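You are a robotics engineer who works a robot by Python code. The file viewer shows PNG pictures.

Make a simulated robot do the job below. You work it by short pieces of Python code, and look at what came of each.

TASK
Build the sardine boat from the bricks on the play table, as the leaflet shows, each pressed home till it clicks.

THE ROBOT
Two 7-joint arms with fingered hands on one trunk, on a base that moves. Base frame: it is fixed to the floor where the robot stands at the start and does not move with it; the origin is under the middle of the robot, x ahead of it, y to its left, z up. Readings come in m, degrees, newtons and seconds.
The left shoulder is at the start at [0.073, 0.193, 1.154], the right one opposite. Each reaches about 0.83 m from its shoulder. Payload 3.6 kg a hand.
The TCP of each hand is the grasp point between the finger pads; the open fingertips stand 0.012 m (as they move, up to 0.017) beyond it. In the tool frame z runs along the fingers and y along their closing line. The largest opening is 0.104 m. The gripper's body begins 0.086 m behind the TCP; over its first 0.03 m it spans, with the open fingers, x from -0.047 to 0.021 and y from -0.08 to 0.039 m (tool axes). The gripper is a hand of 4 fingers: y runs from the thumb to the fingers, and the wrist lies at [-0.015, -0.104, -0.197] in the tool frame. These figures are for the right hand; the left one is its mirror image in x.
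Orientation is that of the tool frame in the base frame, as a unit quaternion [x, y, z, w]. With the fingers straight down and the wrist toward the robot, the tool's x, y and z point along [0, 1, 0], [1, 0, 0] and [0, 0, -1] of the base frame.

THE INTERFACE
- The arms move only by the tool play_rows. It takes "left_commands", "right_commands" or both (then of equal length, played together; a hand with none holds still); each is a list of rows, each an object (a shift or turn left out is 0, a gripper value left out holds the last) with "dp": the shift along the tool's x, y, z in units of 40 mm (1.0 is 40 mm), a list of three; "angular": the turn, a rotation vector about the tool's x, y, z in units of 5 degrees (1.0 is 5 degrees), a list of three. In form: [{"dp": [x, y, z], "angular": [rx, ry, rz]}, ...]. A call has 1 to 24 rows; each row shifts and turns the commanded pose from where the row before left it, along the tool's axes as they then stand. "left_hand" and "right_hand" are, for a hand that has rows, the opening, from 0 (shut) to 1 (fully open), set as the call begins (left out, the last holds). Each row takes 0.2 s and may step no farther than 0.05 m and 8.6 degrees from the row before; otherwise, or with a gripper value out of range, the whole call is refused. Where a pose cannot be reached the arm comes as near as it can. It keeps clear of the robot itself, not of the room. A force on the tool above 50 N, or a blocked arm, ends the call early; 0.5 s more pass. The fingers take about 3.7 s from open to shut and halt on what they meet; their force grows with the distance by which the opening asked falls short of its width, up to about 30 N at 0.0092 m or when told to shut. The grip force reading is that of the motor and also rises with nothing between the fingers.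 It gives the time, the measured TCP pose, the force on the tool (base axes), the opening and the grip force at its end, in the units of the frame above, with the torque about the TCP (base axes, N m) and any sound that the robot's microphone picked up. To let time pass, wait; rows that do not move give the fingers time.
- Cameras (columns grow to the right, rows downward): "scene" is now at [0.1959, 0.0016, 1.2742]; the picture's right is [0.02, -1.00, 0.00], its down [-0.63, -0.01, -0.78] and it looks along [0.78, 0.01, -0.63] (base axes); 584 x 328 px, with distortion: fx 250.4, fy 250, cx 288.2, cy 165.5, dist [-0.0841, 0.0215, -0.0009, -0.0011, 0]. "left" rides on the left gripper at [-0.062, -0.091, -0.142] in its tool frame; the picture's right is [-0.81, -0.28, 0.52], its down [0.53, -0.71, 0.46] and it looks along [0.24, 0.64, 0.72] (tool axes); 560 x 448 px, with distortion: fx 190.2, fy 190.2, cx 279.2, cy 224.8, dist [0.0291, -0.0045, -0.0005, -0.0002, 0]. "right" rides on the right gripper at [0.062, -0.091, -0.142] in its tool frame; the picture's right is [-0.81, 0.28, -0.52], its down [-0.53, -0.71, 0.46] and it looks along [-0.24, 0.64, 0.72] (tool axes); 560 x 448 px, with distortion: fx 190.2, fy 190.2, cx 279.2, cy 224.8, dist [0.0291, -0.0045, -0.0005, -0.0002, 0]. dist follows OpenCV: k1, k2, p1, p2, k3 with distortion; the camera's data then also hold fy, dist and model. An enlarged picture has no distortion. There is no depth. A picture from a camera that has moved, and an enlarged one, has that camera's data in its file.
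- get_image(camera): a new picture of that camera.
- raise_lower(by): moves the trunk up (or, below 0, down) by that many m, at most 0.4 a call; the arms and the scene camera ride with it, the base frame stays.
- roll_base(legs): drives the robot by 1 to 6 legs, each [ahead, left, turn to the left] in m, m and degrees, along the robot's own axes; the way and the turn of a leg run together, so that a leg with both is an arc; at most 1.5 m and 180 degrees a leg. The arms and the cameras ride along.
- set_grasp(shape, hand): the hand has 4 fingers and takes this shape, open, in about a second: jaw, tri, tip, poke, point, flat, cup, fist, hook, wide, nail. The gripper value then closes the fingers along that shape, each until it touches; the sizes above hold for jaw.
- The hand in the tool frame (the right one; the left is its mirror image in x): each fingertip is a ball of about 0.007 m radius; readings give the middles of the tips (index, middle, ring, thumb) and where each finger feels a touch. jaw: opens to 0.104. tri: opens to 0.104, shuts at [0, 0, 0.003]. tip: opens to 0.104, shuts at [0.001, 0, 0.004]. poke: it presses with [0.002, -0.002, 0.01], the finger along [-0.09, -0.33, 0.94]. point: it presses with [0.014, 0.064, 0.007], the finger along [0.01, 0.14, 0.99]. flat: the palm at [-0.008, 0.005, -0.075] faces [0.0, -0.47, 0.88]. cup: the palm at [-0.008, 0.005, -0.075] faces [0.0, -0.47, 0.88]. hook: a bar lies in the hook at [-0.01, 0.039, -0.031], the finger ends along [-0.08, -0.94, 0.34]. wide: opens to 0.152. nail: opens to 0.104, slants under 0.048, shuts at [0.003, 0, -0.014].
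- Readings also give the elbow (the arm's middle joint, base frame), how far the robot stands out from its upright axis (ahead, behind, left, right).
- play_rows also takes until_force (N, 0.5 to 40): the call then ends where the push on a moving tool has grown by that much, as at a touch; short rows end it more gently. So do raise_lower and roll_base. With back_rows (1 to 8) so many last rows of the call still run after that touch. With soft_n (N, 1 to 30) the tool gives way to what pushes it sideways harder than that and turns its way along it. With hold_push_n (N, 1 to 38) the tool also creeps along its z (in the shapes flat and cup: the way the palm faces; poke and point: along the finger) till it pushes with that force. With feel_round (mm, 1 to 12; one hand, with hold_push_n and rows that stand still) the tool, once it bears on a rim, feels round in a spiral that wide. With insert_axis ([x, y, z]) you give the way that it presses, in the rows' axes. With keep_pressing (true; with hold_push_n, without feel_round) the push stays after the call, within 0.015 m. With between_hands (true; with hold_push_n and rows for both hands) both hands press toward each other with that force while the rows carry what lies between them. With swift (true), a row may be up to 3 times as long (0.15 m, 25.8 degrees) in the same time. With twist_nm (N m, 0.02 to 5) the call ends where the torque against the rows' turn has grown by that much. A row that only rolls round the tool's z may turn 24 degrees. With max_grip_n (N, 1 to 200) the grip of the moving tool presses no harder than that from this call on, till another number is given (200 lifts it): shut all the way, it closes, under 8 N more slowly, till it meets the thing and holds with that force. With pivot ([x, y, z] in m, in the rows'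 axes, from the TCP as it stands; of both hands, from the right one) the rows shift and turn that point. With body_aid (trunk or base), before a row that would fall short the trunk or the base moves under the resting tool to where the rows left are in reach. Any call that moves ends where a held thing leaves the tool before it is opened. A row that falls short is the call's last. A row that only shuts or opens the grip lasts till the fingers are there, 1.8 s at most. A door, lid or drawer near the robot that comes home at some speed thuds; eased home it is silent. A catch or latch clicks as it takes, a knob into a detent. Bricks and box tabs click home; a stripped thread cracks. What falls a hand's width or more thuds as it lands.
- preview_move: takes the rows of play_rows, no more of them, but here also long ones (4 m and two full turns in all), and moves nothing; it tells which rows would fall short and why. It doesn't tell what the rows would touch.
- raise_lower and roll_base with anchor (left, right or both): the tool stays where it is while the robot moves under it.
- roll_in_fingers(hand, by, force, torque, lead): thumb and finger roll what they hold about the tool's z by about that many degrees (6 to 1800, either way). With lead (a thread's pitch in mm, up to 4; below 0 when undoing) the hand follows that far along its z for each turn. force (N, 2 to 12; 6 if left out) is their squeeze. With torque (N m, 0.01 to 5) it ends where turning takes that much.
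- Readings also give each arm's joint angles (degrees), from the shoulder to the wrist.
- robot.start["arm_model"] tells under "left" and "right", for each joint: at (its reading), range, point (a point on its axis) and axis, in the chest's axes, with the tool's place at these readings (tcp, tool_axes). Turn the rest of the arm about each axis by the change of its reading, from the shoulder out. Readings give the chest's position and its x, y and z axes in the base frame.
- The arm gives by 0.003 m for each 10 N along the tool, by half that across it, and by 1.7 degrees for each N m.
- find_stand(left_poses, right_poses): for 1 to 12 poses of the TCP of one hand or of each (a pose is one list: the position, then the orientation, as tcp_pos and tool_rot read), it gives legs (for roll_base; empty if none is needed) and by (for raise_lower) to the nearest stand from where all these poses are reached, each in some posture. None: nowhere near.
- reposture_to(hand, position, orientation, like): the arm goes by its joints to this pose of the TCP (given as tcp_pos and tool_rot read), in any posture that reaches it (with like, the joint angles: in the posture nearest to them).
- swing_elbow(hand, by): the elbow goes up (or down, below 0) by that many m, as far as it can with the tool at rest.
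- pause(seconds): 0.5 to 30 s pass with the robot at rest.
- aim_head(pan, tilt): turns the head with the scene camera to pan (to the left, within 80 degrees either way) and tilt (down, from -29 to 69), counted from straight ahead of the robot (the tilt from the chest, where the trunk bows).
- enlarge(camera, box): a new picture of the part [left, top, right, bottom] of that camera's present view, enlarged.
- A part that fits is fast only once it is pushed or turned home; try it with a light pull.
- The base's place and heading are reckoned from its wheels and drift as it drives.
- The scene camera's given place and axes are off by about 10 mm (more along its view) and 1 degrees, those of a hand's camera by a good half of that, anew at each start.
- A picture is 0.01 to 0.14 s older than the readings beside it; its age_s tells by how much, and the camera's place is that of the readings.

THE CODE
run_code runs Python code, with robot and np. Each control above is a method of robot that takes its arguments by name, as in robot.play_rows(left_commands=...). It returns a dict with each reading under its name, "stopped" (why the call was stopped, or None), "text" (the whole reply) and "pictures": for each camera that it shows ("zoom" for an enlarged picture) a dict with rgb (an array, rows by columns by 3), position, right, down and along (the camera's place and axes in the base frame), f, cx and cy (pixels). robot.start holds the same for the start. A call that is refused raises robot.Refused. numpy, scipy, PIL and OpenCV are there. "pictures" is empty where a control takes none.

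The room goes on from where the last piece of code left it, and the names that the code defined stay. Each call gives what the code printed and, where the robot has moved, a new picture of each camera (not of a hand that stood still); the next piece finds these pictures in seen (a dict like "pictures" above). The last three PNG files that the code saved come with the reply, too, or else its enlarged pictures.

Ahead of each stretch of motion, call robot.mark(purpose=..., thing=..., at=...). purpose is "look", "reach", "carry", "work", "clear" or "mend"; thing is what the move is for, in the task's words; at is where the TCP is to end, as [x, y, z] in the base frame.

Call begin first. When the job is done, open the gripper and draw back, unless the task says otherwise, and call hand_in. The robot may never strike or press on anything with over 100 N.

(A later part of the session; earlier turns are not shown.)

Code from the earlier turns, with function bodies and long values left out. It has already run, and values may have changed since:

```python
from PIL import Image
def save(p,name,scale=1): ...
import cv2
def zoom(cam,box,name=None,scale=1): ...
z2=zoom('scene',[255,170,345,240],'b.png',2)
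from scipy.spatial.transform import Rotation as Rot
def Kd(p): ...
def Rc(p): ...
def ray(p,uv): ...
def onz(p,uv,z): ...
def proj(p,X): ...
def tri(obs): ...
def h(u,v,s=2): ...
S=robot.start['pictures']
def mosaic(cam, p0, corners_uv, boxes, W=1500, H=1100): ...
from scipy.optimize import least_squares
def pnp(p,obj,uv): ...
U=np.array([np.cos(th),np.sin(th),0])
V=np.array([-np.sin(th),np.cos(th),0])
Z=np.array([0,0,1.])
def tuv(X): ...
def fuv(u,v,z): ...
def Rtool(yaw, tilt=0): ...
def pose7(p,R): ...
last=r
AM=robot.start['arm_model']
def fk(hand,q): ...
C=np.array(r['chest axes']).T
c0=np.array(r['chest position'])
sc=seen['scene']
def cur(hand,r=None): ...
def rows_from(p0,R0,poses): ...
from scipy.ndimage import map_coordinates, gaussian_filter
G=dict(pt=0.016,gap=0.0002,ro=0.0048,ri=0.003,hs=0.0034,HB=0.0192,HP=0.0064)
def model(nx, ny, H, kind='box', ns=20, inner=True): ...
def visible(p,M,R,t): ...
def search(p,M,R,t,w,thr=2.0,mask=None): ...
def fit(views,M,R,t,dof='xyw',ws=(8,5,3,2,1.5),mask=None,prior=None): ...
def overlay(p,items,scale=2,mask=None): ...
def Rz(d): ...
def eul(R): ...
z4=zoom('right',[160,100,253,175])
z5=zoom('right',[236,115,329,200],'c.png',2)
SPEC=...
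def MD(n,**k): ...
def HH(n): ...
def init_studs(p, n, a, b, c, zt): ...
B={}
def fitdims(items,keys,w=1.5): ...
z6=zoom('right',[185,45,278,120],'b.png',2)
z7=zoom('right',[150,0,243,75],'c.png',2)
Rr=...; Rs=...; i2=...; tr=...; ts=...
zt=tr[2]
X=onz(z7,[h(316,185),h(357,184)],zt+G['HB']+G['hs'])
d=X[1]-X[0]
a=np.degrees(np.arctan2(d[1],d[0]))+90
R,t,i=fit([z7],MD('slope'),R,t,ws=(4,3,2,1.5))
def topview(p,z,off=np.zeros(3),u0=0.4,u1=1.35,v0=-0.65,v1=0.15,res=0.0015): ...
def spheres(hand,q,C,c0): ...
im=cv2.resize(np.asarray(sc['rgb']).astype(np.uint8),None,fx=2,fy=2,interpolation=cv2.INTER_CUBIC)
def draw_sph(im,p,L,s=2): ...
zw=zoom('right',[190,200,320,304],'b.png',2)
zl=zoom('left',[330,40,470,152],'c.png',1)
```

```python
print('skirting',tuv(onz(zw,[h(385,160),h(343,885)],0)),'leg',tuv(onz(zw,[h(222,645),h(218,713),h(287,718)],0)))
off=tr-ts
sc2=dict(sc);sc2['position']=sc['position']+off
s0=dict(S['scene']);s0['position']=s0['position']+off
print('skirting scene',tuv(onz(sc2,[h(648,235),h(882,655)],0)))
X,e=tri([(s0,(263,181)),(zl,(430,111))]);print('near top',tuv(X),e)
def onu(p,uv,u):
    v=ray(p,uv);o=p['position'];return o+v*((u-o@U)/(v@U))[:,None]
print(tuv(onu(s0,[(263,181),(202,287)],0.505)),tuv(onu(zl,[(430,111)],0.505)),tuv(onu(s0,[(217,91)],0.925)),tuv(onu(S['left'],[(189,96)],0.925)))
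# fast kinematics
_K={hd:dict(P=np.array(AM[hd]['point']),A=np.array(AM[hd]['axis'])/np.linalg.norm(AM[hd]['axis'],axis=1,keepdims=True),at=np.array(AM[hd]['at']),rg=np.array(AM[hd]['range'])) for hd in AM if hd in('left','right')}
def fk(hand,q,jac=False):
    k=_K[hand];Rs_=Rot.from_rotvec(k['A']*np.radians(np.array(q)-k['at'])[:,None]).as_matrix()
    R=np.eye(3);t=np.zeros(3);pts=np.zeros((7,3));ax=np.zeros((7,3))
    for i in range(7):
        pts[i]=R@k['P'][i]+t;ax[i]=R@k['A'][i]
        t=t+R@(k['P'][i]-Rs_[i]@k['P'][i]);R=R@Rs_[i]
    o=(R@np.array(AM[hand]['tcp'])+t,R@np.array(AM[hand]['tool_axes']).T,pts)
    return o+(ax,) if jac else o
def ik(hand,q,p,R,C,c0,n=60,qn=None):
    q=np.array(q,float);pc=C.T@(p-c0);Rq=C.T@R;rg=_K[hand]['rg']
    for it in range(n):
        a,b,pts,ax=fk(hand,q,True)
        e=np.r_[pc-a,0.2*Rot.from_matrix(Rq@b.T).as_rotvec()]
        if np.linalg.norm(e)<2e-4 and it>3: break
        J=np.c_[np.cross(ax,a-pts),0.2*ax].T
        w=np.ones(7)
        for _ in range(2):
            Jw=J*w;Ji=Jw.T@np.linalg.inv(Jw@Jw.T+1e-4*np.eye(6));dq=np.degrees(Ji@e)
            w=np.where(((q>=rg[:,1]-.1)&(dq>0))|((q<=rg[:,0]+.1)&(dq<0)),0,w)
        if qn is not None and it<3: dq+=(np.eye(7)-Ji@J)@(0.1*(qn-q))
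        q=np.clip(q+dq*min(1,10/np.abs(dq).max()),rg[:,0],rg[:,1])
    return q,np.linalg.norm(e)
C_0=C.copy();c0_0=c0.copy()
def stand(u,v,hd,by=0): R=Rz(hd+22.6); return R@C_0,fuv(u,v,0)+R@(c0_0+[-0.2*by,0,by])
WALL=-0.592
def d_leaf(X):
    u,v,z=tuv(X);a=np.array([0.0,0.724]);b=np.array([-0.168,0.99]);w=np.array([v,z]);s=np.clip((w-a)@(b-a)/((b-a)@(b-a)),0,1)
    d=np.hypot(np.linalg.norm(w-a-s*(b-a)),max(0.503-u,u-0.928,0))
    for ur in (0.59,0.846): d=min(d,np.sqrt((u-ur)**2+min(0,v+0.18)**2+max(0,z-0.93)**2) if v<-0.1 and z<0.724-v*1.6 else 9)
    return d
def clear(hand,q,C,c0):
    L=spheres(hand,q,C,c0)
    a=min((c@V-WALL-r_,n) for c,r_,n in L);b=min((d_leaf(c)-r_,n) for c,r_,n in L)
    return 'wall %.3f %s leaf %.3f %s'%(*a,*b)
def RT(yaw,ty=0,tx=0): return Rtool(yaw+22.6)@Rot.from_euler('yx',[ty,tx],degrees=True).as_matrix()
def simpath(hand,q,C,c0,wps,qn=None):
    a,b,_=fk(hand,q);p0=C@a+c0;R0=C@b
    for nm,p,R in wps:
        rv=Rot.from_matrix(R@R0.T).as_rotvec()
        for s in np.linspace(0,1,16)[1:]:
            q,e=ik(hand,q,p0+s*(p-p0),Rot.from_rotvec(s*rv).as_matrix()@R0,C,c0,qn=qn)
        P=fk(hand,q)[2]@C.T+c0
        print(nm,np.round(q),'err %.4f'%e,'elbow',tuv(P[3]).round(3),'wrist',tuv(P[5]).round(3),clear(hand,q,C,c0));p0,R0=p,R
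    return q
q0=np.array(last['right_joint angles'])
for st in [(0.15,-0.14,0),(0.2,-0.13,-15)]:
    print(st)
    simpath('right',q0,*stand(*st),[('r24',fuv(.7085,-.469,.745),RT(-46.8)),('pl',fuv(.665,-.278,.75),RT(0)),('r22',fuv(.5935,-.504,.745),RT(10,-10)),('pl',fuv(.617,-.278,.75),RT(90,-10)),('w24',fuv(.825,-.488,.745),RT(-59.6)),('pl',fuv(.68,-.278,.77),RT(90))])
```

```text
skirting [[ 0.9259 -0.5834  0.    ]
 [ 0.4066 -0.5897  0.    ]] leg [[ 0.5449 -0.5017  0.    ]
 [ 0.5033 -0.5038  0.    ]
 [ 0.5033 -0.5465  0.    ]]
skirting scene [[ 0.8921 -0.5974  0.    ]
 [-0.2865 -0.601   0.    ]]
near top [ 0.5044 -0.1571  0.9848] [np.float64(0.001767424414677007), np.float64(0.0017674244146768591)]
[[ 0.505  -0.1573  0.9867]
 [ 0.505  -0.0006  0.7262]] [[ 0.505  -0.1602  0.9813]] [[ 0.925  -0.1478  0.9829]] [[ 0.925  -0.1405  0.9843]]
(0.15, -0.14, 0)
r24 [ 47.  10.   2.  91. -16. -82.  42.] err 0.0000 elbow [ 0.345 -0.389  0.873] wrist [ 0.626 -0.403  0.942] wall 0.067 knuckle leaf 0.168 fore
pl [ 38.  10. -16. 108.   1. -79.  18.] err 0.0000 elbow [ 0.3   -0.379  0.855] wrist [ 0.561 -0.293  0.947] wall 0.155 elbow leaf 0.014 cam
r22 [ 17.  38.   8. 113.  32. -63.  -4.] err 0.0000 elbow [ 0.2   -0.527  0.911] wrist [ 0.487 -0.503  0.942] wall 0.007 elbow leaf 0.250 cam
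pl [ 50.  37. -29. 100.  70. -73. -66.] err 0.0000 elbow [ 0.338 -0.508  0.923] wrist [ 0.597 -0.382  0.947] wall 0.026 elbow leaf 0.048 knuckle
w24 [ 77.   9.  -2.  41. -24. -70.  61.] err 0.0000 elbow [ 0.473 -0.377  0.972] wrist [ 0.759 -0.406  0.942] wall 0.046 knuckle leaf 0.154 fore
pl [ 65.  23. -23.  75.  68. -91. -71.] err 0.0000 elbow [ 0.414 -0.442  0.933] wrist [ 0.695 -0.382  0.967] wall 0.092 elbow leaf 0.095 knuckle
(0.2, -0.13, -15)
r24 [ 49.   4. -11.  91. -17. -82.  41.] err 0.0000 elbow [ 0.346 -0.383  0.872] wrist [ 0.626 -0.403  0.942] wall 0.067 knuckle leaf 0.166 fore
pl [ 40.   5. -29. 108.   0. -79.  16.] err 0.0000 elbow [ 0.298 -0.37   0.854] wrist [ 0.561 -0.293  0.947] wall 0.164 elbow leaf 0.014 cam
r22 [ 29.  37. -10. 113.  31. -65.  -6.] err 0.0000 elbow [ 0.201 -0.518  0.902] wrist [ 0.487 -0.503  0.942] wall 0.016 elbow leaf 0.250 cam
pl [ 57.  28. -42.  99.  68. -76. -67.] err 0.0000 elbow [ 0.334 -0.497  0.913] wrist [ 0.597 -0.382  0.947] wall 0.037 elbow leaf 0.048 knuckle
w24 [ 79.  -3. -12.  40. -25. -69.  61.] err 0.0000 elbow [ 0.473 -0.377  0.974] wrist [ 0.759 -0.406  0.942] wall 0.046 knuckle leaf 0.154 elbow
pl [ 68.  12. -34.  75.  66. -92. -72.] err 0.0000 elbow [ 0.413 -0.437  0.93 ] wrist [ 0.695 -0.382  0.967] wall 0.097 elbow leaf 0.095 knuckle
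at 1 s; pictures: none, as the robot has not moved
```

```python
def upd(r,show=True,hand='right'):
    global last
    last=r
    if show:
        p,R=cur(hand)
        yaw=np.degrees(np.arctan2(R[1,1],R[0,1]))-22.6
        print('t',r['time_s'],'stop',r['stopped'],'uvz',tuv(p),'yaw %.1f'%yaw,'F',r[hand+'_wrist_force'],'T',r[hand+'_wrist_torque'],'open',r[hand+'_opening'],'grip',r[hand+'_grip_force'])
        print('  q',r[hand+'_joint angles'],'elbow',tuv(r[hand+'_elbow']),clear(hand,r[hand+'_joint angles'],np.array(r['chest axes']).T,np.array(r['chest position'])))
        ex={k:v for k,v in r.items() if k not in robot.start}
        if ex: print('  ',ex)
    return r
def legs_to(wps):
    x,y,hd=last['robot x, y, heading'];L=[]
    for u,v,a in wps:
        X=fuv(u,v,0);d=Rz(-hd)@(X-[x,y,0]);t=np.radians(a+22.6-hd)
        A=np.eye(2) if abs(t)<1e-4 else np.array([[np.sin(t),np.cos(t)-1],[1-np.cos(t),np.sin(t)]])/t
        w=np.linalg.solve(A,d[:2]);L.append([float(w[0]),float(w[1]),float(np.degrees(t))]);x,y,hd=X[0],X[1],a+22.6
    return L
def mark(purpose,thing,at): robot.mark(purpose=purpose,thing=thing,at=[round(float(a),4) for a in at])
print('rib',tuv(onu(sc2,[h(530,181),h(483,97)],0.59)))
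WALL=-0.598
V0=dict(p=z4,R=Rr,t=tr,tool=cur('right'))
mark('reach','red 2x4 brick',B['r24'][1]+[0,0,0.02])
r=upd(robot.set_grasp(shape='tri',hand='right'));print(r['right_fingertips'])
L=legs_to([(0.17,-0.115,-3)]);print(L)
r=upd(robot.roll_base(legs=L));print(r['robot x, y, heading'])
r=upd(robot.aim_head(pan=-22,tilt=52))
```

```text
rib [[ 0.59   -0.1818  0.7396]
 [ 0.59   -0.1449  0.8789]]
t 2.2 stop None uvz [ 0.3051 -0.3431  0.8985] yaw -22.6 F [-0.1, -0.7, -0.6] T [-0.01, 0.03, 0.01] open 0.1021 grip 0.1
  q [38.1, 16.6, -1.5, 143.5, 15.1, -113.3, 15.4] elbow [ 0.0305 -0.3181  0.8639] wall 0.205 knuckle leaf 0.237 knuckle
[[0.0089, 0.0578, 0.0036], [-0.0093, 0.0588, 0.0043], [-0.0257, -0.0082, -0.0511], [-0.0004, -0.0597, 0.0022]]
[[0.19252767685705757, -0.07347411047705495, 19.6]]
t 4.2 stop None uvz [ 0.5718 -0.332   0.8964] yaw -2.9 F [0.2, -0.1, 0.2] T [-0.02, 0.04, -0.01] open 0.1021 grip 0.0
  q [38.1, 16.6, -1.5, 143.5, 15.1, -113.3, 15.4] elbow [ 0.2992 -0.3994  0.8635] wall 0.139 elbow leaf 0.087 cam
[0.1955, -0.0375, 19.4]
t 5.4 stop None uvz [ 0.572  -0.332   0.8966] yaw -2.9 F [-0.2, -0.2, -0.2] T [-0.03, 0.02, 0.01] open 0.1021 grip 0.1
  q [38.1, 16.6, -1.5, 143.5, 15.1, -113.3, 15.4] elbow [ 0.299  -0.4003  0.8643] wall 0.139 elbow leaf 0.087 cam
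at 5 s; pictures: scene, right, left
```

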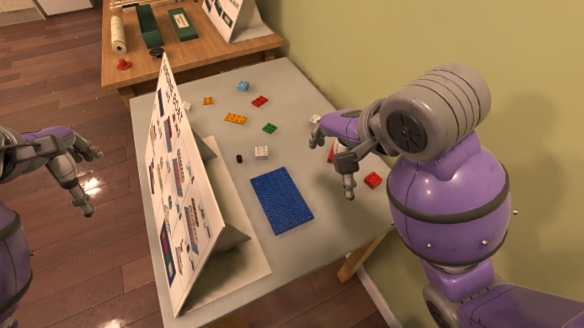

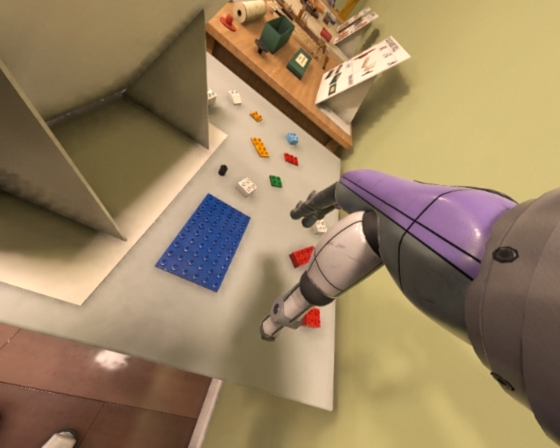

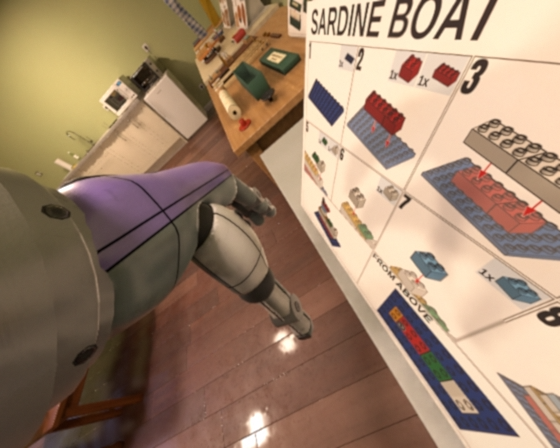

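```python
def zoom_at(cam,X,margin=1.25,minw=93,p=None):
    p=p or robot.get_image(camera=cam)['pictures'][cam]
    uv=proj(p,X);lo=uv.min(0);hi=uv.max(0);c=(lo+hi)/2;Hh,W=p['rgb'].shape[:2];asp=Hh/W
    w=max(minw if cam!='scene' else 97,(hi-lo)[0]*margin,(hi-lo)[1]*margin/asp);w=min(w,W-2);hh=w*asp
    c=np.clip(c,[w/2,hh/2],[W-w/2,Hh-hh/2])
    return zoom(cam,[c[0]-w/2,c[1]-hh/2,c[0]+w/2,c[1]+hh/2])
def leafpt(a,b): return fuv(0.925-0.42*a,-0.155*(1-b),0.985-0.26*b)
def leafview(cam,a0,a1,b0,b1,W=750):
    X=np.array([leafpt(a0,b0),leafpt(a1,b0),leafpt(a1,b1),leafpt(a0,b1)])
    z=zoom_at(cam,X,1.05,p=seen[cam]);Hh=int(W*(b1-b0)*0.303/((a1-a0)*0.42))
    M=cv2.getPerspectiveTransform(np.float32([[0,0],[W,0],[W,Hh],[0,Hh]]),np.float32(proj(z,X)))
    return cv2.warpPerspective(np.asarray(z['rgb']).astype(np.uint8),M,(W,Hh),flags=cv2.INTER_CUBIC|cv2.WARP_INVERSE_MAP)
Image.fromarray(np.vstack([np.hstack([leafview('left',.25,.52,.12,.42),leafview('left',.5,.77,.12,.42)]),np.hstack([leafview('left',0,.27,.41,.71),leafview('left',.25,.52,.41,.71)])])).save('a.png')
Image.fromarray(np.hstack([leafview('left',.1,.45,.68,1.0),leafview('left',.58,.93,.68,1.0)])).save('b.png')
z8=zoom('right',[185,65,278,140]);z9=zoom('scene',[165,80,262,135])
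a=cv2.resize(z8['rgb'].astype(np.uint8),(1120,890));b=cv2.resize(z9['rgb'].astype(np.uint8),(1168,654))
Image.fromarray(np.vstack([a[:600],b[:,:1120]])).save('c.png')
```

```text
at 5 s; pictures: a.png, b.png, c.png
```

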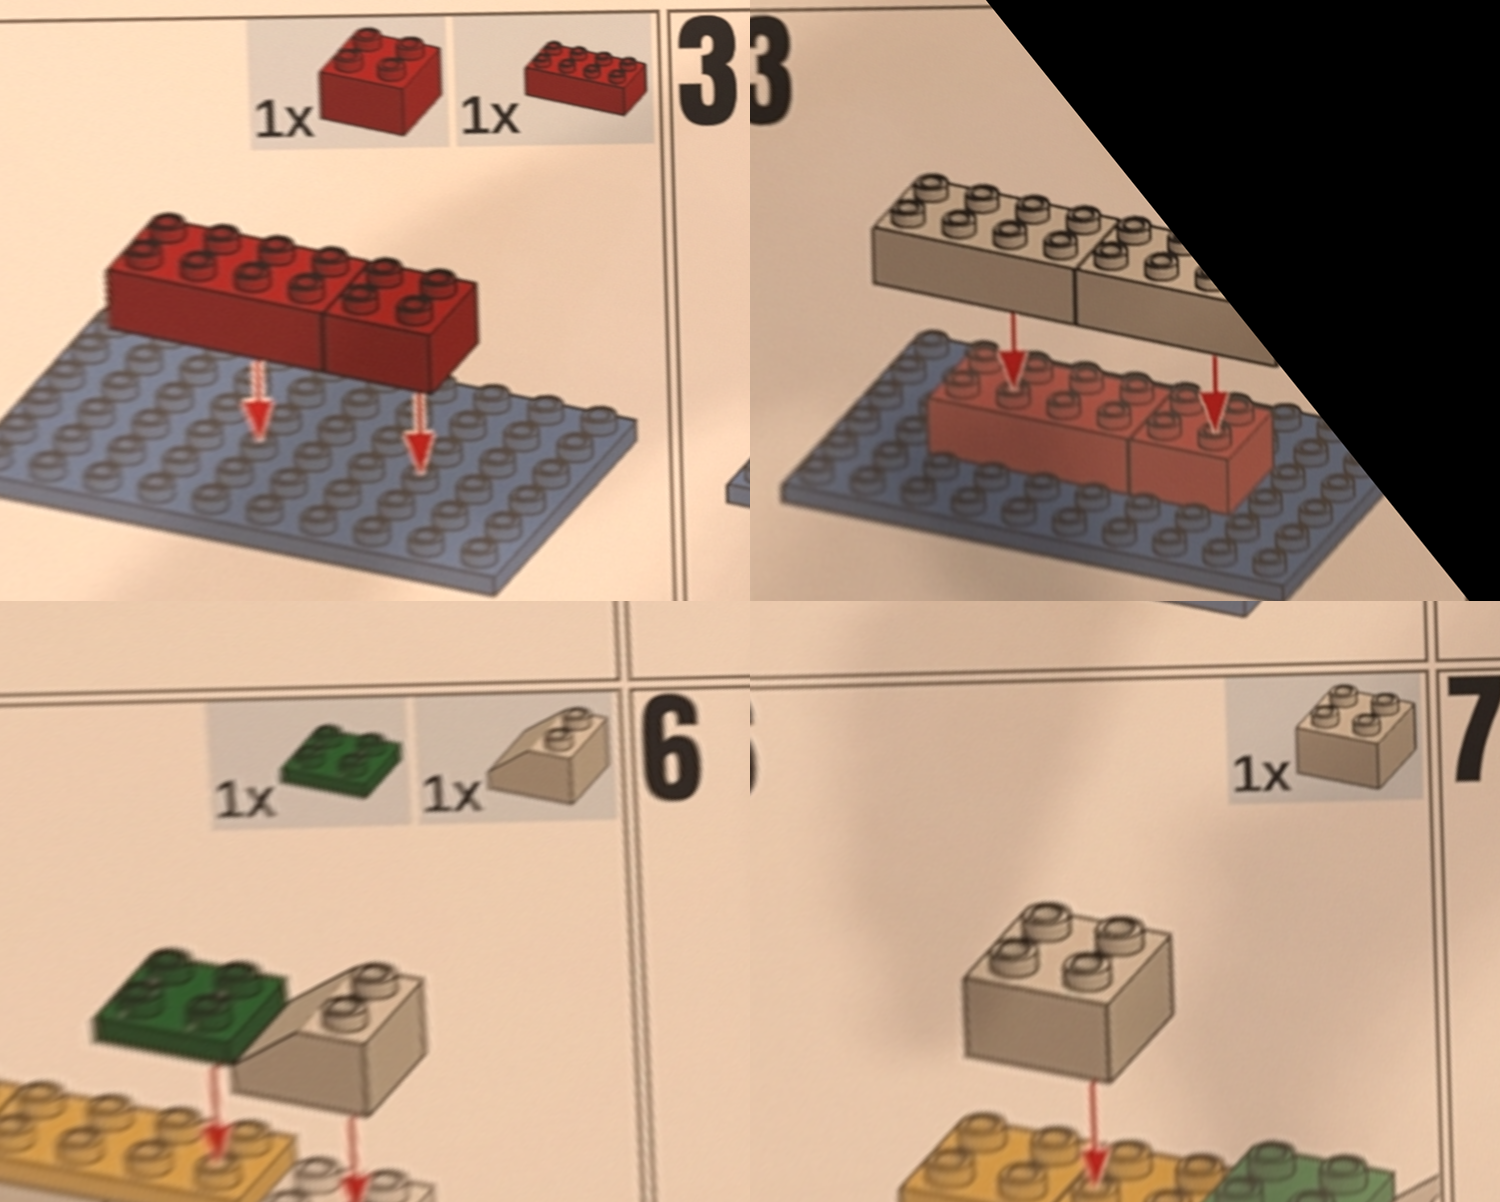

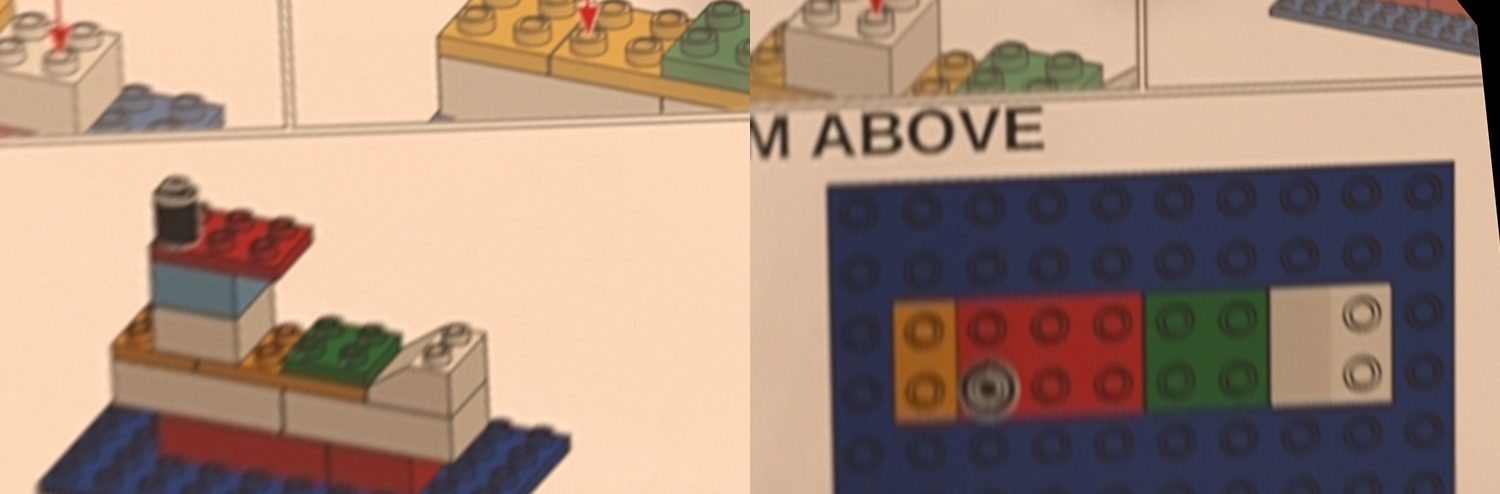

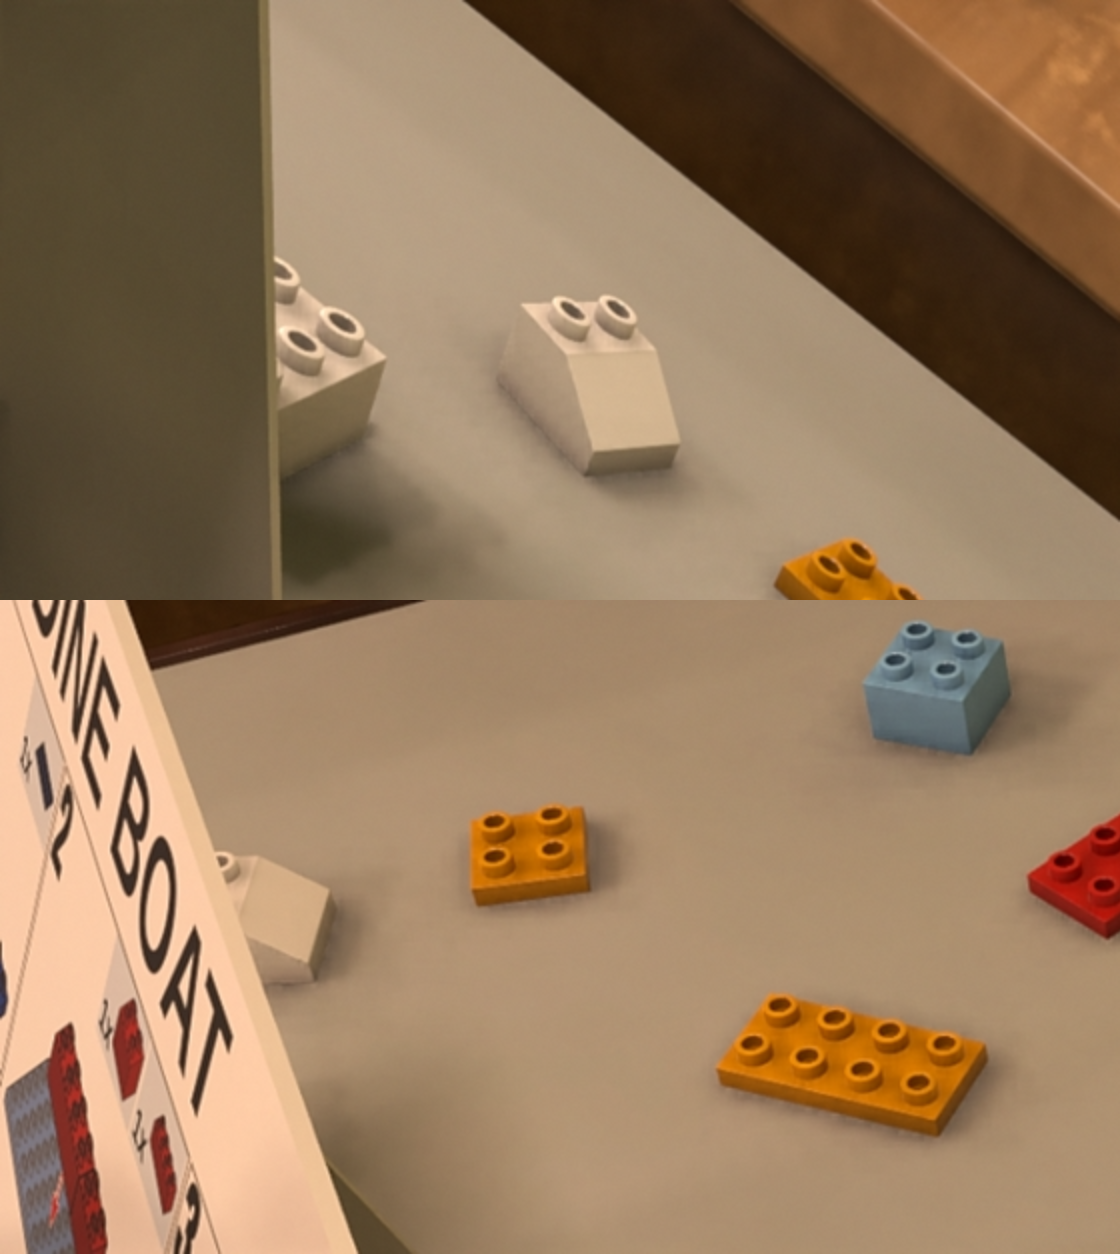

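```python
TH=22.6;O=np.zeros(3)
def tuv(X): return (np.array(X)-O)@Rz(TH)
def fuv(u,v,z): return O+Rz(TH)@np.array([u,v,z])
def RT(yaw,ty=0,tx=0): return Rtool(yaw+TH)@Rot.from_euler('yx',[ty,tx],degrees=True).as_matrix()
def clear(hand,q,C,c0):
    L=spheres(hand,q,C,c0)
    a=min((tuv(c)[1]-WALL-r_,n) for c,r_,n in L);b=min((d_leaf(c)-r_,n) for c,r_,n in L)
    return 'wall %.3f %s leaf %.3f %s'%(*a,*b)
def dseg(w,a,b):
    a=np.array(a);b=np.array(b);s=np.clip((w-a)@(b-a)/((b-a)@(b-a)),0,1);return np.linalg.norm(w-a-s*(b-a))
def d_leaf(X):
    u,v,z=tuv(X);w=np.array([v,z])
    d=np.hypot(dseg(w,[0,.724],[-.158,.987]),max(0.503-u,u-0.928,0))
    return min([d]+[np.hypot(u-ur,dseg(w,[-.184,.724],[-.13,.94])) for ur in (.59,.846)])
PC=tuv(tr);print('plate centre',PC)
BT={n:(eul(B[n][0])[2]-TH,tuv(B[n][1])) for n in B};BT['plate']=(0,PC)
def BP(n): return Rz(BT[n][0]+TH),fuv(*BT[n][1])
def corners(n,R,t):
    s=SPEC[n];return np.array([[i*s[0]*.008,j*s[1]*.008,k] for i in(-1,1) for j in(-1,1) for k in (0,HH(n)+.004)])@R.T+t
CAL={'right':np.zeros(6),'left':np.zeros(6),'scene':np.r_[Rc(S['scene']).T@off,0,0,0]}
def corr(p,cam,d=None):
    d=CAL[cam] if d is None else d
    raw=p.get('_raw',p);q=dict(p);q['_raw']=raw;R=Rc(raw);R2=R@Rot.from_rotvec(d[3:]).as_matrix()
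    q['position']=raw['position']+R@d[:3];q['right'],q['down'],q['along']=R2.T;return q
def look(cam,X,margin=1.25):
    p=corr(robot.get_image(camera=cam)['pictures'][cam],cam)
    return corr(zoom_at(cam,X,margin,p=p),cam)
zp=look('right',corners('plate',*BP('plate')),1.15)
Image.fromarray(overlay(zp,[(MD('plate'),*BP('plate'))],2)).save('a.png')
zs=look('scene',corners('plate',*BP('plate')),1.15)
Image.fromarray(overlay(zs,[(MD('plate'),*BP('plate'))],2)).save('b.png')
```

```text
plate centre [ 0.6496 -0.2783  0.724 ]
at 5 s; pictures: a.png, b.png
```

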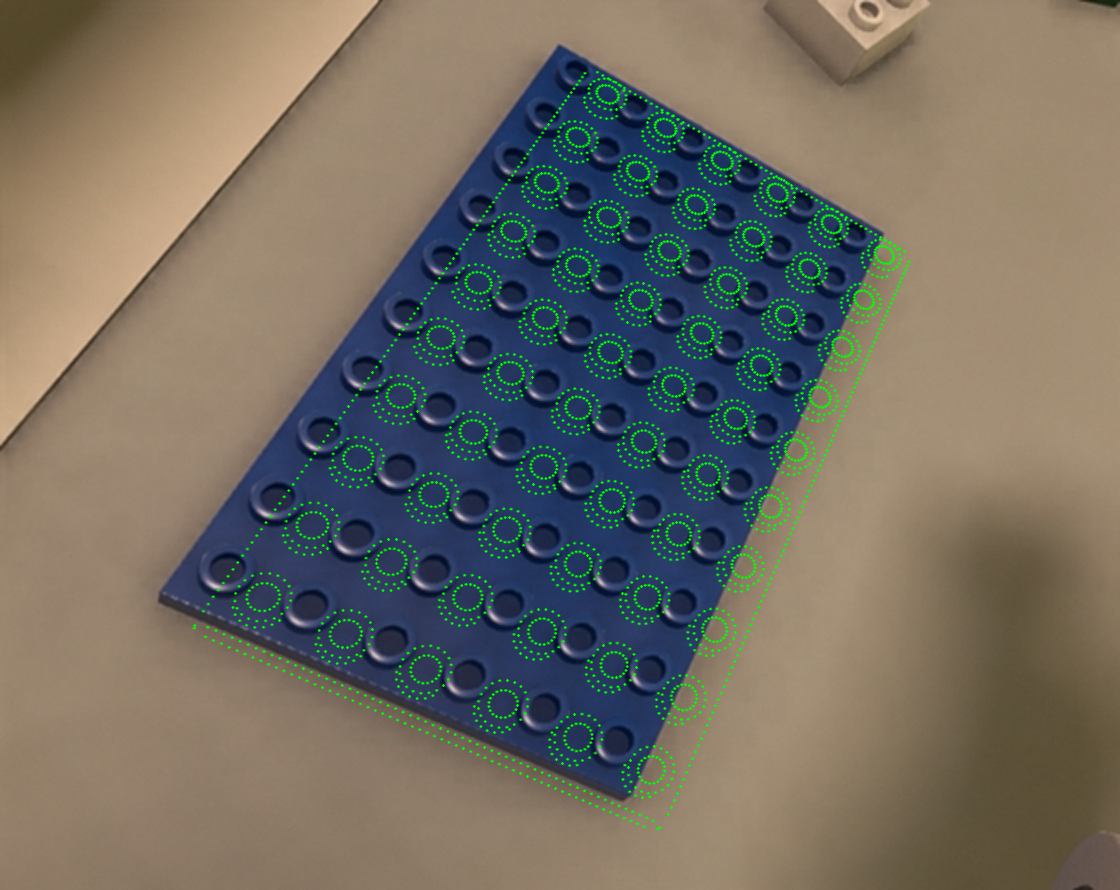

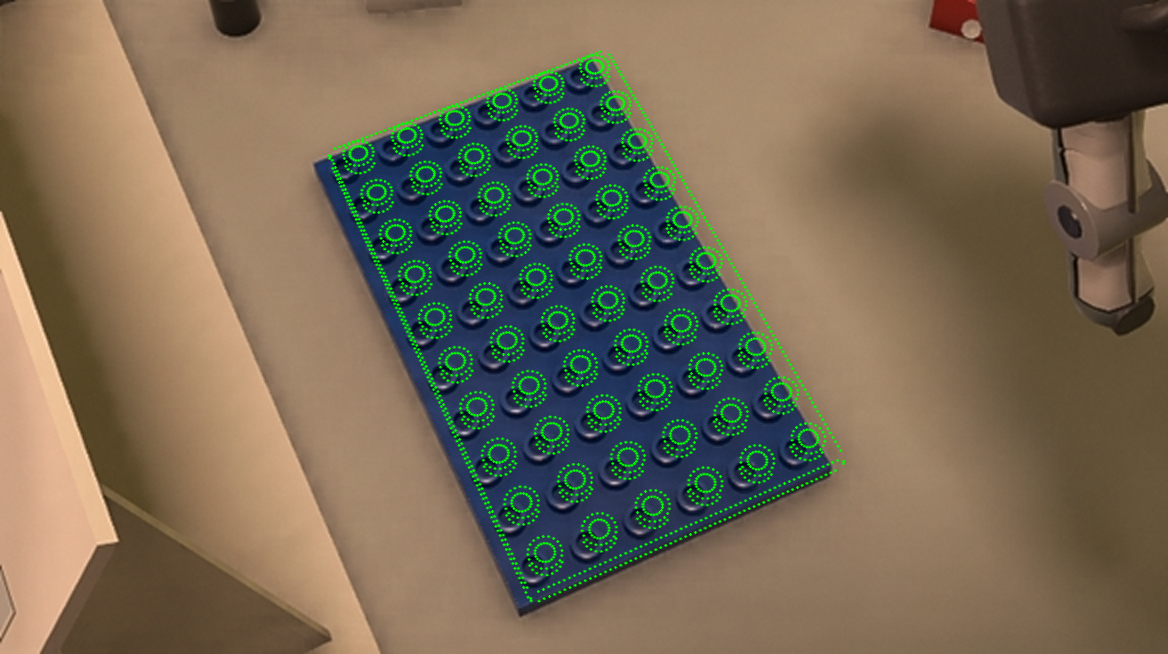

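```python
def coarse(p,M,R,t,rng=0.025,step=0.001,yaws=(0,),mask=None,axes=None,sig=1.5):
    im=np.sqrt(np.asarray(p['rgb']).astype(np.float32))*16
    gx=gaussian_filter(im,(sig,sig,0),order=(0,1,0));gy=gaussian_filter(im,(sig,sig,0),order=(1,0,0))
    Jxx=(gx*gx).sum(2);Jxy=(gx*gy).sum(2);Jyy=(gy*gy).sum(2);Hh,W=Jxx.shape
    axes=np.eye(3)[:2] if axes is None else axes
    g=np.arange(-rng,rng+1e-9,step);D=np.array([a*axes[0]+b*axes[1] for a in g for b in g]);best=(-1,)
    v=visible(p,M,R,t)
    if mask is not None: v&=mask(p,M[:,:3]@R.T+t)
    m=M[v];a=m[m[:,12]<3];b=m[m[:,12]>=3];rs=np.random.RandomState(0)
    m=np.vstack([a[rs.permutation(len(a))[:200]],b[rs.permutation(len(b))[:250]]]);Rp=Rc(p)
    for y in yaws:
        R1=Rz(y)@R;X=m[:,:3]@R1.T+t
        uv=proj(p,X);tn=proj(p,X+1e-4*m[:,3:6]@R1.T)-uv;tn/=np.linalg.norm(tn,axis=1,keepdims=True);nx,ny=-tn[:,1],tn[:,0]
        c=((X-p['position'])@Rp)[None]+(D@Rp)[:,None]
        iu=np.clip(np.round(c[...,0]/c[...,2]*p['f']+p['cx']).astype(int),0,W-1);iv=np.clip(np.round(c[...,1]/c[...,2]*p['f']+p['cy']).astype(int),0,Hh-1)
        gn=np.sqrt(np.maximum(Jxx[iv,iu]*nx*nx+2*Jxy[iv,iu]*nx*ny+Jyy[iv,iu]*ny*ny,0));gt=np.sqrt(np.maximum(Jxx[iv,iu]*ny*ny-2*Jxy[iv,iu]*nx*ny+Jyy[iv,iu]*nx*nx,0))
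        s=np.sqrt(np.clip(gn-gt,0,12)).mean(1);k=s.argmax()
        if s[k]>best[0]: best=(s[k],R1,t+D[k])
    return best[1],best[2],best[0]
R,t,s=coarse(zp,MD('plate'),*BP('plate'),yaws=(-1,0,1))
R1,t1,i=fit([zp],MD('plate'),R,t,'xyzabw',ws=(3,2,1.5,1.5,1.5));print(tuv(t1),eul(R1),i,s)
R,t,s=coarse(zs,MD('plate'),*BP('plate'),yaws=(-1,0,1))
R2,t2,i=fit([zs],MD('plate'),R,t,'xyzabw',ws=(3,2,1.5,1.5,1.5));print(tuv(t2),eul(R2),i,s)
OBS=[]  # (camera, stand, name, picture, measurements)
def addobs(cam,st,n,p,R,t,mask=None):
    m,q,nn,g=search(p,MD(n),R,t,1.5,mask=mask);k=np.random.RandomState(0).permutation(len(m))[:500]
    raw=p.get('_raw',p)
    OBS.append(dict(cam=cam,st=st,n=n,p=raw,Rc=Rc(p).T@R,tc=Rc(p).T@(t-p['position']),ms=(m[k],q[k],nn[k],g[k])))
addobs('right',0,'plate',z4,Rr,tr);addobs('right',1,'plate',zp,R1,t1);addobs('scene',0,'plate',z2,Rs,ts);addobs('scene',1,'plate',zs,R2,t2)
def setframe(R,t):
    global TH,O
    TH=np.degrees(np.arctan2(R[1,0],R[0,0]));O=t-Rz(TH)@PC
setframe(R1,t1);print(TH,O)
X=onz(z8,[h(341,324),h(301,344),h(277,273)],t1[2]+G['HB']+G['hs']);print('w24b studs',tuv(X))
Image.fromarray(overlay(zp,[(MD('plate'),R1,t1)],2)).save('a.png')
Image.fromarray(overlay(z8,[(MD(n),*BP(n)) for n in B],2)).save('b.png')
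```

```text
[ 0.6524 -0.2695  0.7227] [ 0.0854 -0.0248 22.9425] {'n': 3256, 'med': 0.252} 2.7721526860865144
[ 0.6488 -0.2735  0.7221] [-0.2906 -0.2859 23.1343] {'n': 3370, 'med': 0.25} 2.7545349122003695
22.942504783583733 [-0.0008  0.0049 -0.0013]
w24b studs [[ 1.01   -0.1023  0.7473]
 [ 0.9937 -0.101   0.7473]
 [ 1.0112 -0.0868  0.7473]]
at 5 s; pictures: a.png, b.png
```

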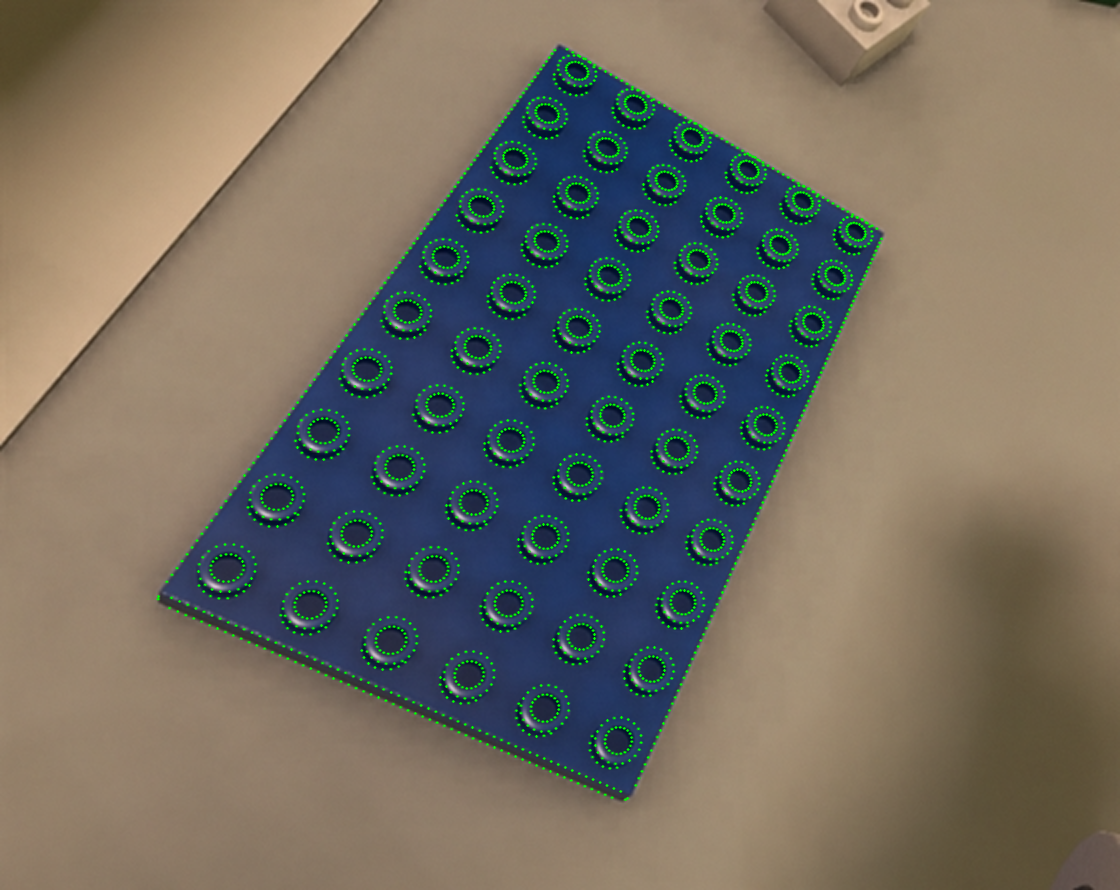

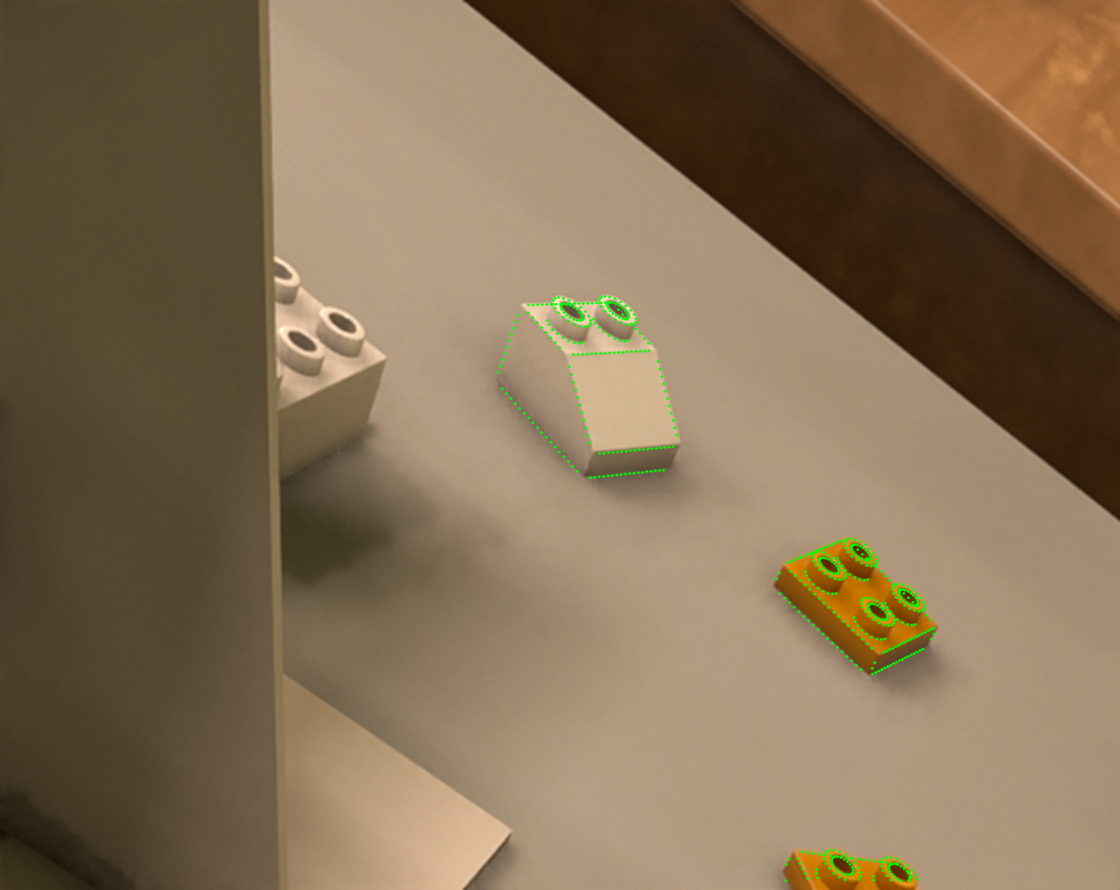

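```python
from scipy.interpolate import BSpline
def par(R):
    yaw=np.degrees(np.arctan2(R[1,1],R[0,1]));return np.r_[yaw,np.degrees(Rot.from_matrix(Rtool(yaw).T@R).as_rotvec())]
def unpar(a): return Rtool(a[0])@Rot.from_rotvec(np.radians(a[1:])).as_matrix()
def path(p0,R0,ctrl,v=0.034,w=7.0,nmin=3):
    # smooth curve through start and end, drawn toward the control poses between
    Q=np.array([np.r_[p,par(R)] for p,R in [(p0,R0)]+list(ctrl)]);Q[:,3]=np.degrees(np.unwrap(np.radians(Q[:,3])))
    k=min(2,len(Q)-1);kn=np.r_[[0]*k,np.linspace(0,1,len(Q)-k+1),[1]*k]
    D=BSpline(kn,Q,k)(np.linspace(0,1,400));d=np.diff(D,axis=0)
    c=np.r_[0,np.cumsum(np.maximum(np.linalg.norm(d[:,:3],axis=1)/v,np.linalg.norm(d[:,3:],axis=1)/w)+1e-9)]
    for n in range(nmin,200):
        pr=np.minimum(1,np.minimum(np.arange(1,n+1),np.arange(n,0,-1))/2.5)
        if pr.sum()>=c[-1]: break
    s=np.cumsum(pr)/pr.sum()*c[-1]
    E=np.array([np.interp(s,c,D[:,j]) for j in range(7)]).T
    return [(e[:3],unpar(e[3:])) for e in E]
def check(poses,hand='right',every=3):
    q=last[hand+'_joint angles'];C=np.array(last['chest axes']).T;c0=np.array(last['chest position'])
    for j,(p,R) in enumerate(poses):
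        q,e=ik(hand,q,p,R,C,c0)
        if j%every==every-1 or j==len(poses)-1: print(j,tuv(p).round(3),np.round(q),'err %.4f'%e,'elbow',tuv(C@fk(hand,q)[2][3]+c0).round(3),clear(hand,q,C,c0))
def go(ctrl,hand='right',opening=None,v=0.034,w=7.0,nmin=3,dry=False,**kw):
    p0,R0=cur(hand);poses=path(p0,R0,ctrl,v,w,nmin)
    if 24<len(poses)<=29 and len(path(p0,R0,ctrl,v*1.2,8.4,nmin))<=24: poses=path(p0,R0,ctrl,v*1.2,8.4,nmin)
    rows=rows_from(p0,R0,poses)
    if dry:
        check(poses,hand);sub=poses if len(poses)<=24 else poses[::-2][::-1]
        print(len(rows),robot.preview_move(**{hand+'_commands':rows_from(p0,R0,sub)})['text'].split('\n')[0]);return
    if opening is not None: kw[hand+'_hand']=float(np.clip(opening/0.104,0,1))
    for i in range(0,len(rows),24):
        r=upd(robot.play_rows(**{hand+'_commands':rows[i:i+24]},**kw),hand=hand);kw.pop(hand+'_hand',None)
        if r['stopped']: break
    return r
R,t=BP('r24');Rg=RT(BT['r24'][0]);pg=t+[0,0,0.06]
mark('reach','red 2x4 brick',t+[0,0,0.02])
r=go([(pg+[0,0,0.05],Rg),(pg,Rg)],opening=0.086);print(r['right_fingertips'],cur('right')[0]-pg,r['chest position'])
```

```text
t 7.6 stop None uvz [ 0.7048 -0.4702  0.7845] yaw -46.3 F [0.6, -0.5, 0.4] T [0.02, 0.02, 0.03] open 0.0873 grip 0.2
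  q [48.6, 12.1, 0.7, 97.4, -12.3, -88.6, 38.7] elbow [ 0.3528 -0.3875  0.8757] wall 0.071 knuckle leaf 0.181 fore
   {"right joints allow a turn about the tool's z of": [110.0, -150.0]}
[[0.0094, 0.0503, 0.0042], [-0.0089, 0.0504, 0.0042], [-0.0251, -0.0065, -0.0543], [0.0002, -0.0502, 0.0034]] [-0.0028 -0.0027  0.0011] [0.2515, -0.0203, 1.1635]
at 8 s; pictures: scene, right
```

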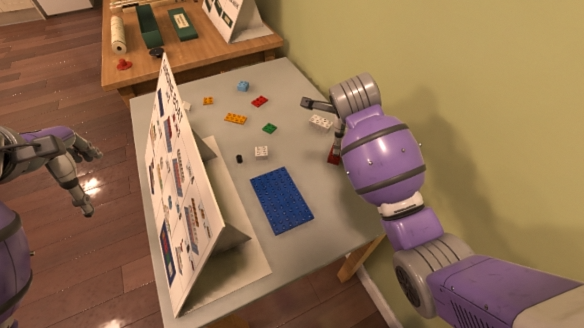

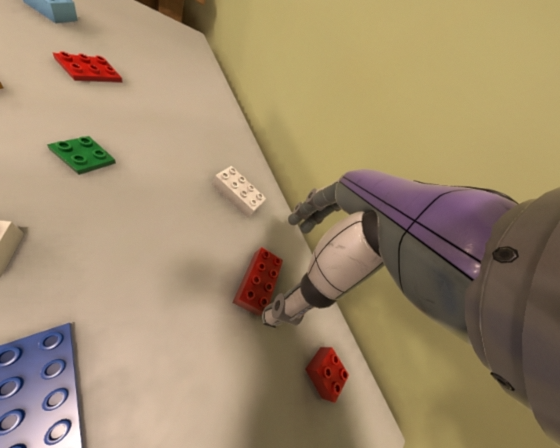

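```python
gi=robot.get_image(camera='right');print(gi['text'],gi['pictures']['right']['position'],seen['right']['position'])
pT,RTl=V0['tool'];CAMt=RTl.T@(S['right']['position']-pT);CAMR=RTl.T@Rc(S['right']);print(CAMt)
def tool_from(p):
    raw=p.get('_raw',p);R=Rc(raw)@CAMR.T;return raw['position']-R@CAMt,R
a,b=tool_from(gi['pictures']['right']);print(a,par(b),cur('right')[0],par(cur('right')[1]),pg,par(Rg))
def handmask(p,X,pad=0.002):
    # False where the fingers hide X
    tp,tR=cur('right');F=np.array(last['right_fingertips'])
    caps=[(F[3],(F[3]+[0,-.046,-.045])/2+[0,-.002,0],.0095),(F[3]+[0,0,-.012],np.array([0,(F[3][1]-.034)/2-.003,-.045]),.010),(np.array([0,(F[3][1]-.034)/2-.003,-.05]),np.array([0,-.034,-.085]),.015),(np.array([-.008,-.04,-.12]),np.array([-.008,.012,-.075]),.028)]
    for k in (0,1): caps.append((F[k],np.array([F[k][0],(F[k][1]+.04)/2+.004,-.035]),.009))
    o=(p['position']-tp)@tR;Xl=(X-tp)@tR;d=Xl-o;D=np.linalg.norm(d,axis=1);d/=D[:,None];ok=np.ones(len(X),bool)
    for a,b,r_ in caps:
        for s in np.linspace(0,1,10):
            c=a+s*(b-a)-o;tt=d@c
            ok&=~((np.linalg.norm(c-d*tt[:,None],axis=1)<r_+pad)&(tt<D+0.002))
    return ok
ims=[]
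for n in ('r24','w24','green','r22'):
    z=look('right',corners(n,*BP(n)),1.5)
    R,t,s=coarse(z,MD(n),*BP(n),rng=0.016,mask=handmask)
    R,t,i=fit([z],MD(n),R,t,'xyzabw',ws=(5,3,2,1.5,1.5),mask=handmask);print(n,tuv(t),tuv(t)-BT[n][1],eul(R)-[0,0,TH+BT[n][0]],i)
    ims.append(overlay(z,[(MD(n),R,t)],1,handmask));addobs('right',1,n,z,R,t,handmask)
z=corr(zoom('right',[0,310,170,446]),'right');n='plate'
R,t,s=coarse(z,MD(n),*BP(n),rng=0.012)
R,t,i=fit([z],MD(n),R,t,'xyzabw',ws=(5,3,2,1.5,1.5));print(n,tuv(t),tuv(t)-BT[n][1],eul(R)-[0,0,TH+BT[n][0]],i)
ims.append(overlay(z,[(MD(n),R,t)],1));keep=(z,R,t)
def sheet(ims,name,nc=3):
    Hh=max(i.shape[0] for i in ims);W=max(i.shape[1] for i in ims);nc=min(nc,len(ims));o=np.zeros((Hh*((len(ims)+nc-1)//nc),W*nc,3),np.uint8)
    for k,i in enumerate(ims): o[k//nc*Hh:k//nc*Hh+i.shape[0],k%nc*W:k%nc*W+i.shape[1]]=i
    Image.fromarray(o).save(name)
sheet(ims,'a.png')
tp,tR=cur('right');F=np.array(last['right_fingertips'])@tR.T+tp;ims=[]
for k in (0,3):
    z=look('right',F[[k]]);im=overlay(z,[],2);draw_sph(im,z,[(f,0.007,'') for f in F[[0,1,3]]]);ims.append(im[150:750,260:960])
sheet(ims,'b.png')
```

```text
taken [ 0.7756 -0.0596  0.9253] [ 0.7756 -0.0596  0.9253]
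[ 0.063  -0.0906 -0.142 ]
[ 0.8333 -0.1536  0.7833] [-23.7985  -0.0686   0.113   -0.0001] [ 0.8315 -0.1533  0.7832] [-23.6688   0.0332   0.1586   0.    ] [ 0.8343 -0.1506  0.7821] [-23.8638   0.       0.       0.    ]
r24 [ 0.702  -0.4714  0.7238] [-0.0064 -0.0027  0.0004] [ 0.0808 -0.1544 -0.0414] {'n': 537, 'med': 0.258}
w24 [ 0.8185 -0.4912  0.7245] [-0.0066 -0.0028  0.0011] [-0.4186 -0.1256 -0.0124] {'n': 533, 'med': 0.251}
green [ 0.8714 -0.3502  0.7245] [-0.0058 -0.0035  0.0005] [-0.3     0.3972 -0.1222] {'n': 301, 'med': 0.469}
r22 [ 0.5871 -0.5072  0.723 ] [-0.0064 -0.0033 -0.0004] [-0.2496 -0.3152 -0.001 ] {'n': 336, 'med': 0.27}
plate [ 0.6438 -0.2833  0.728 ] [-0.0058 -0.005   0.004 ] [1.8983 2.0487 0.4172] {'n': 319, 'med': 0.466}
at 8 s; pictures: a.png, b.png
```

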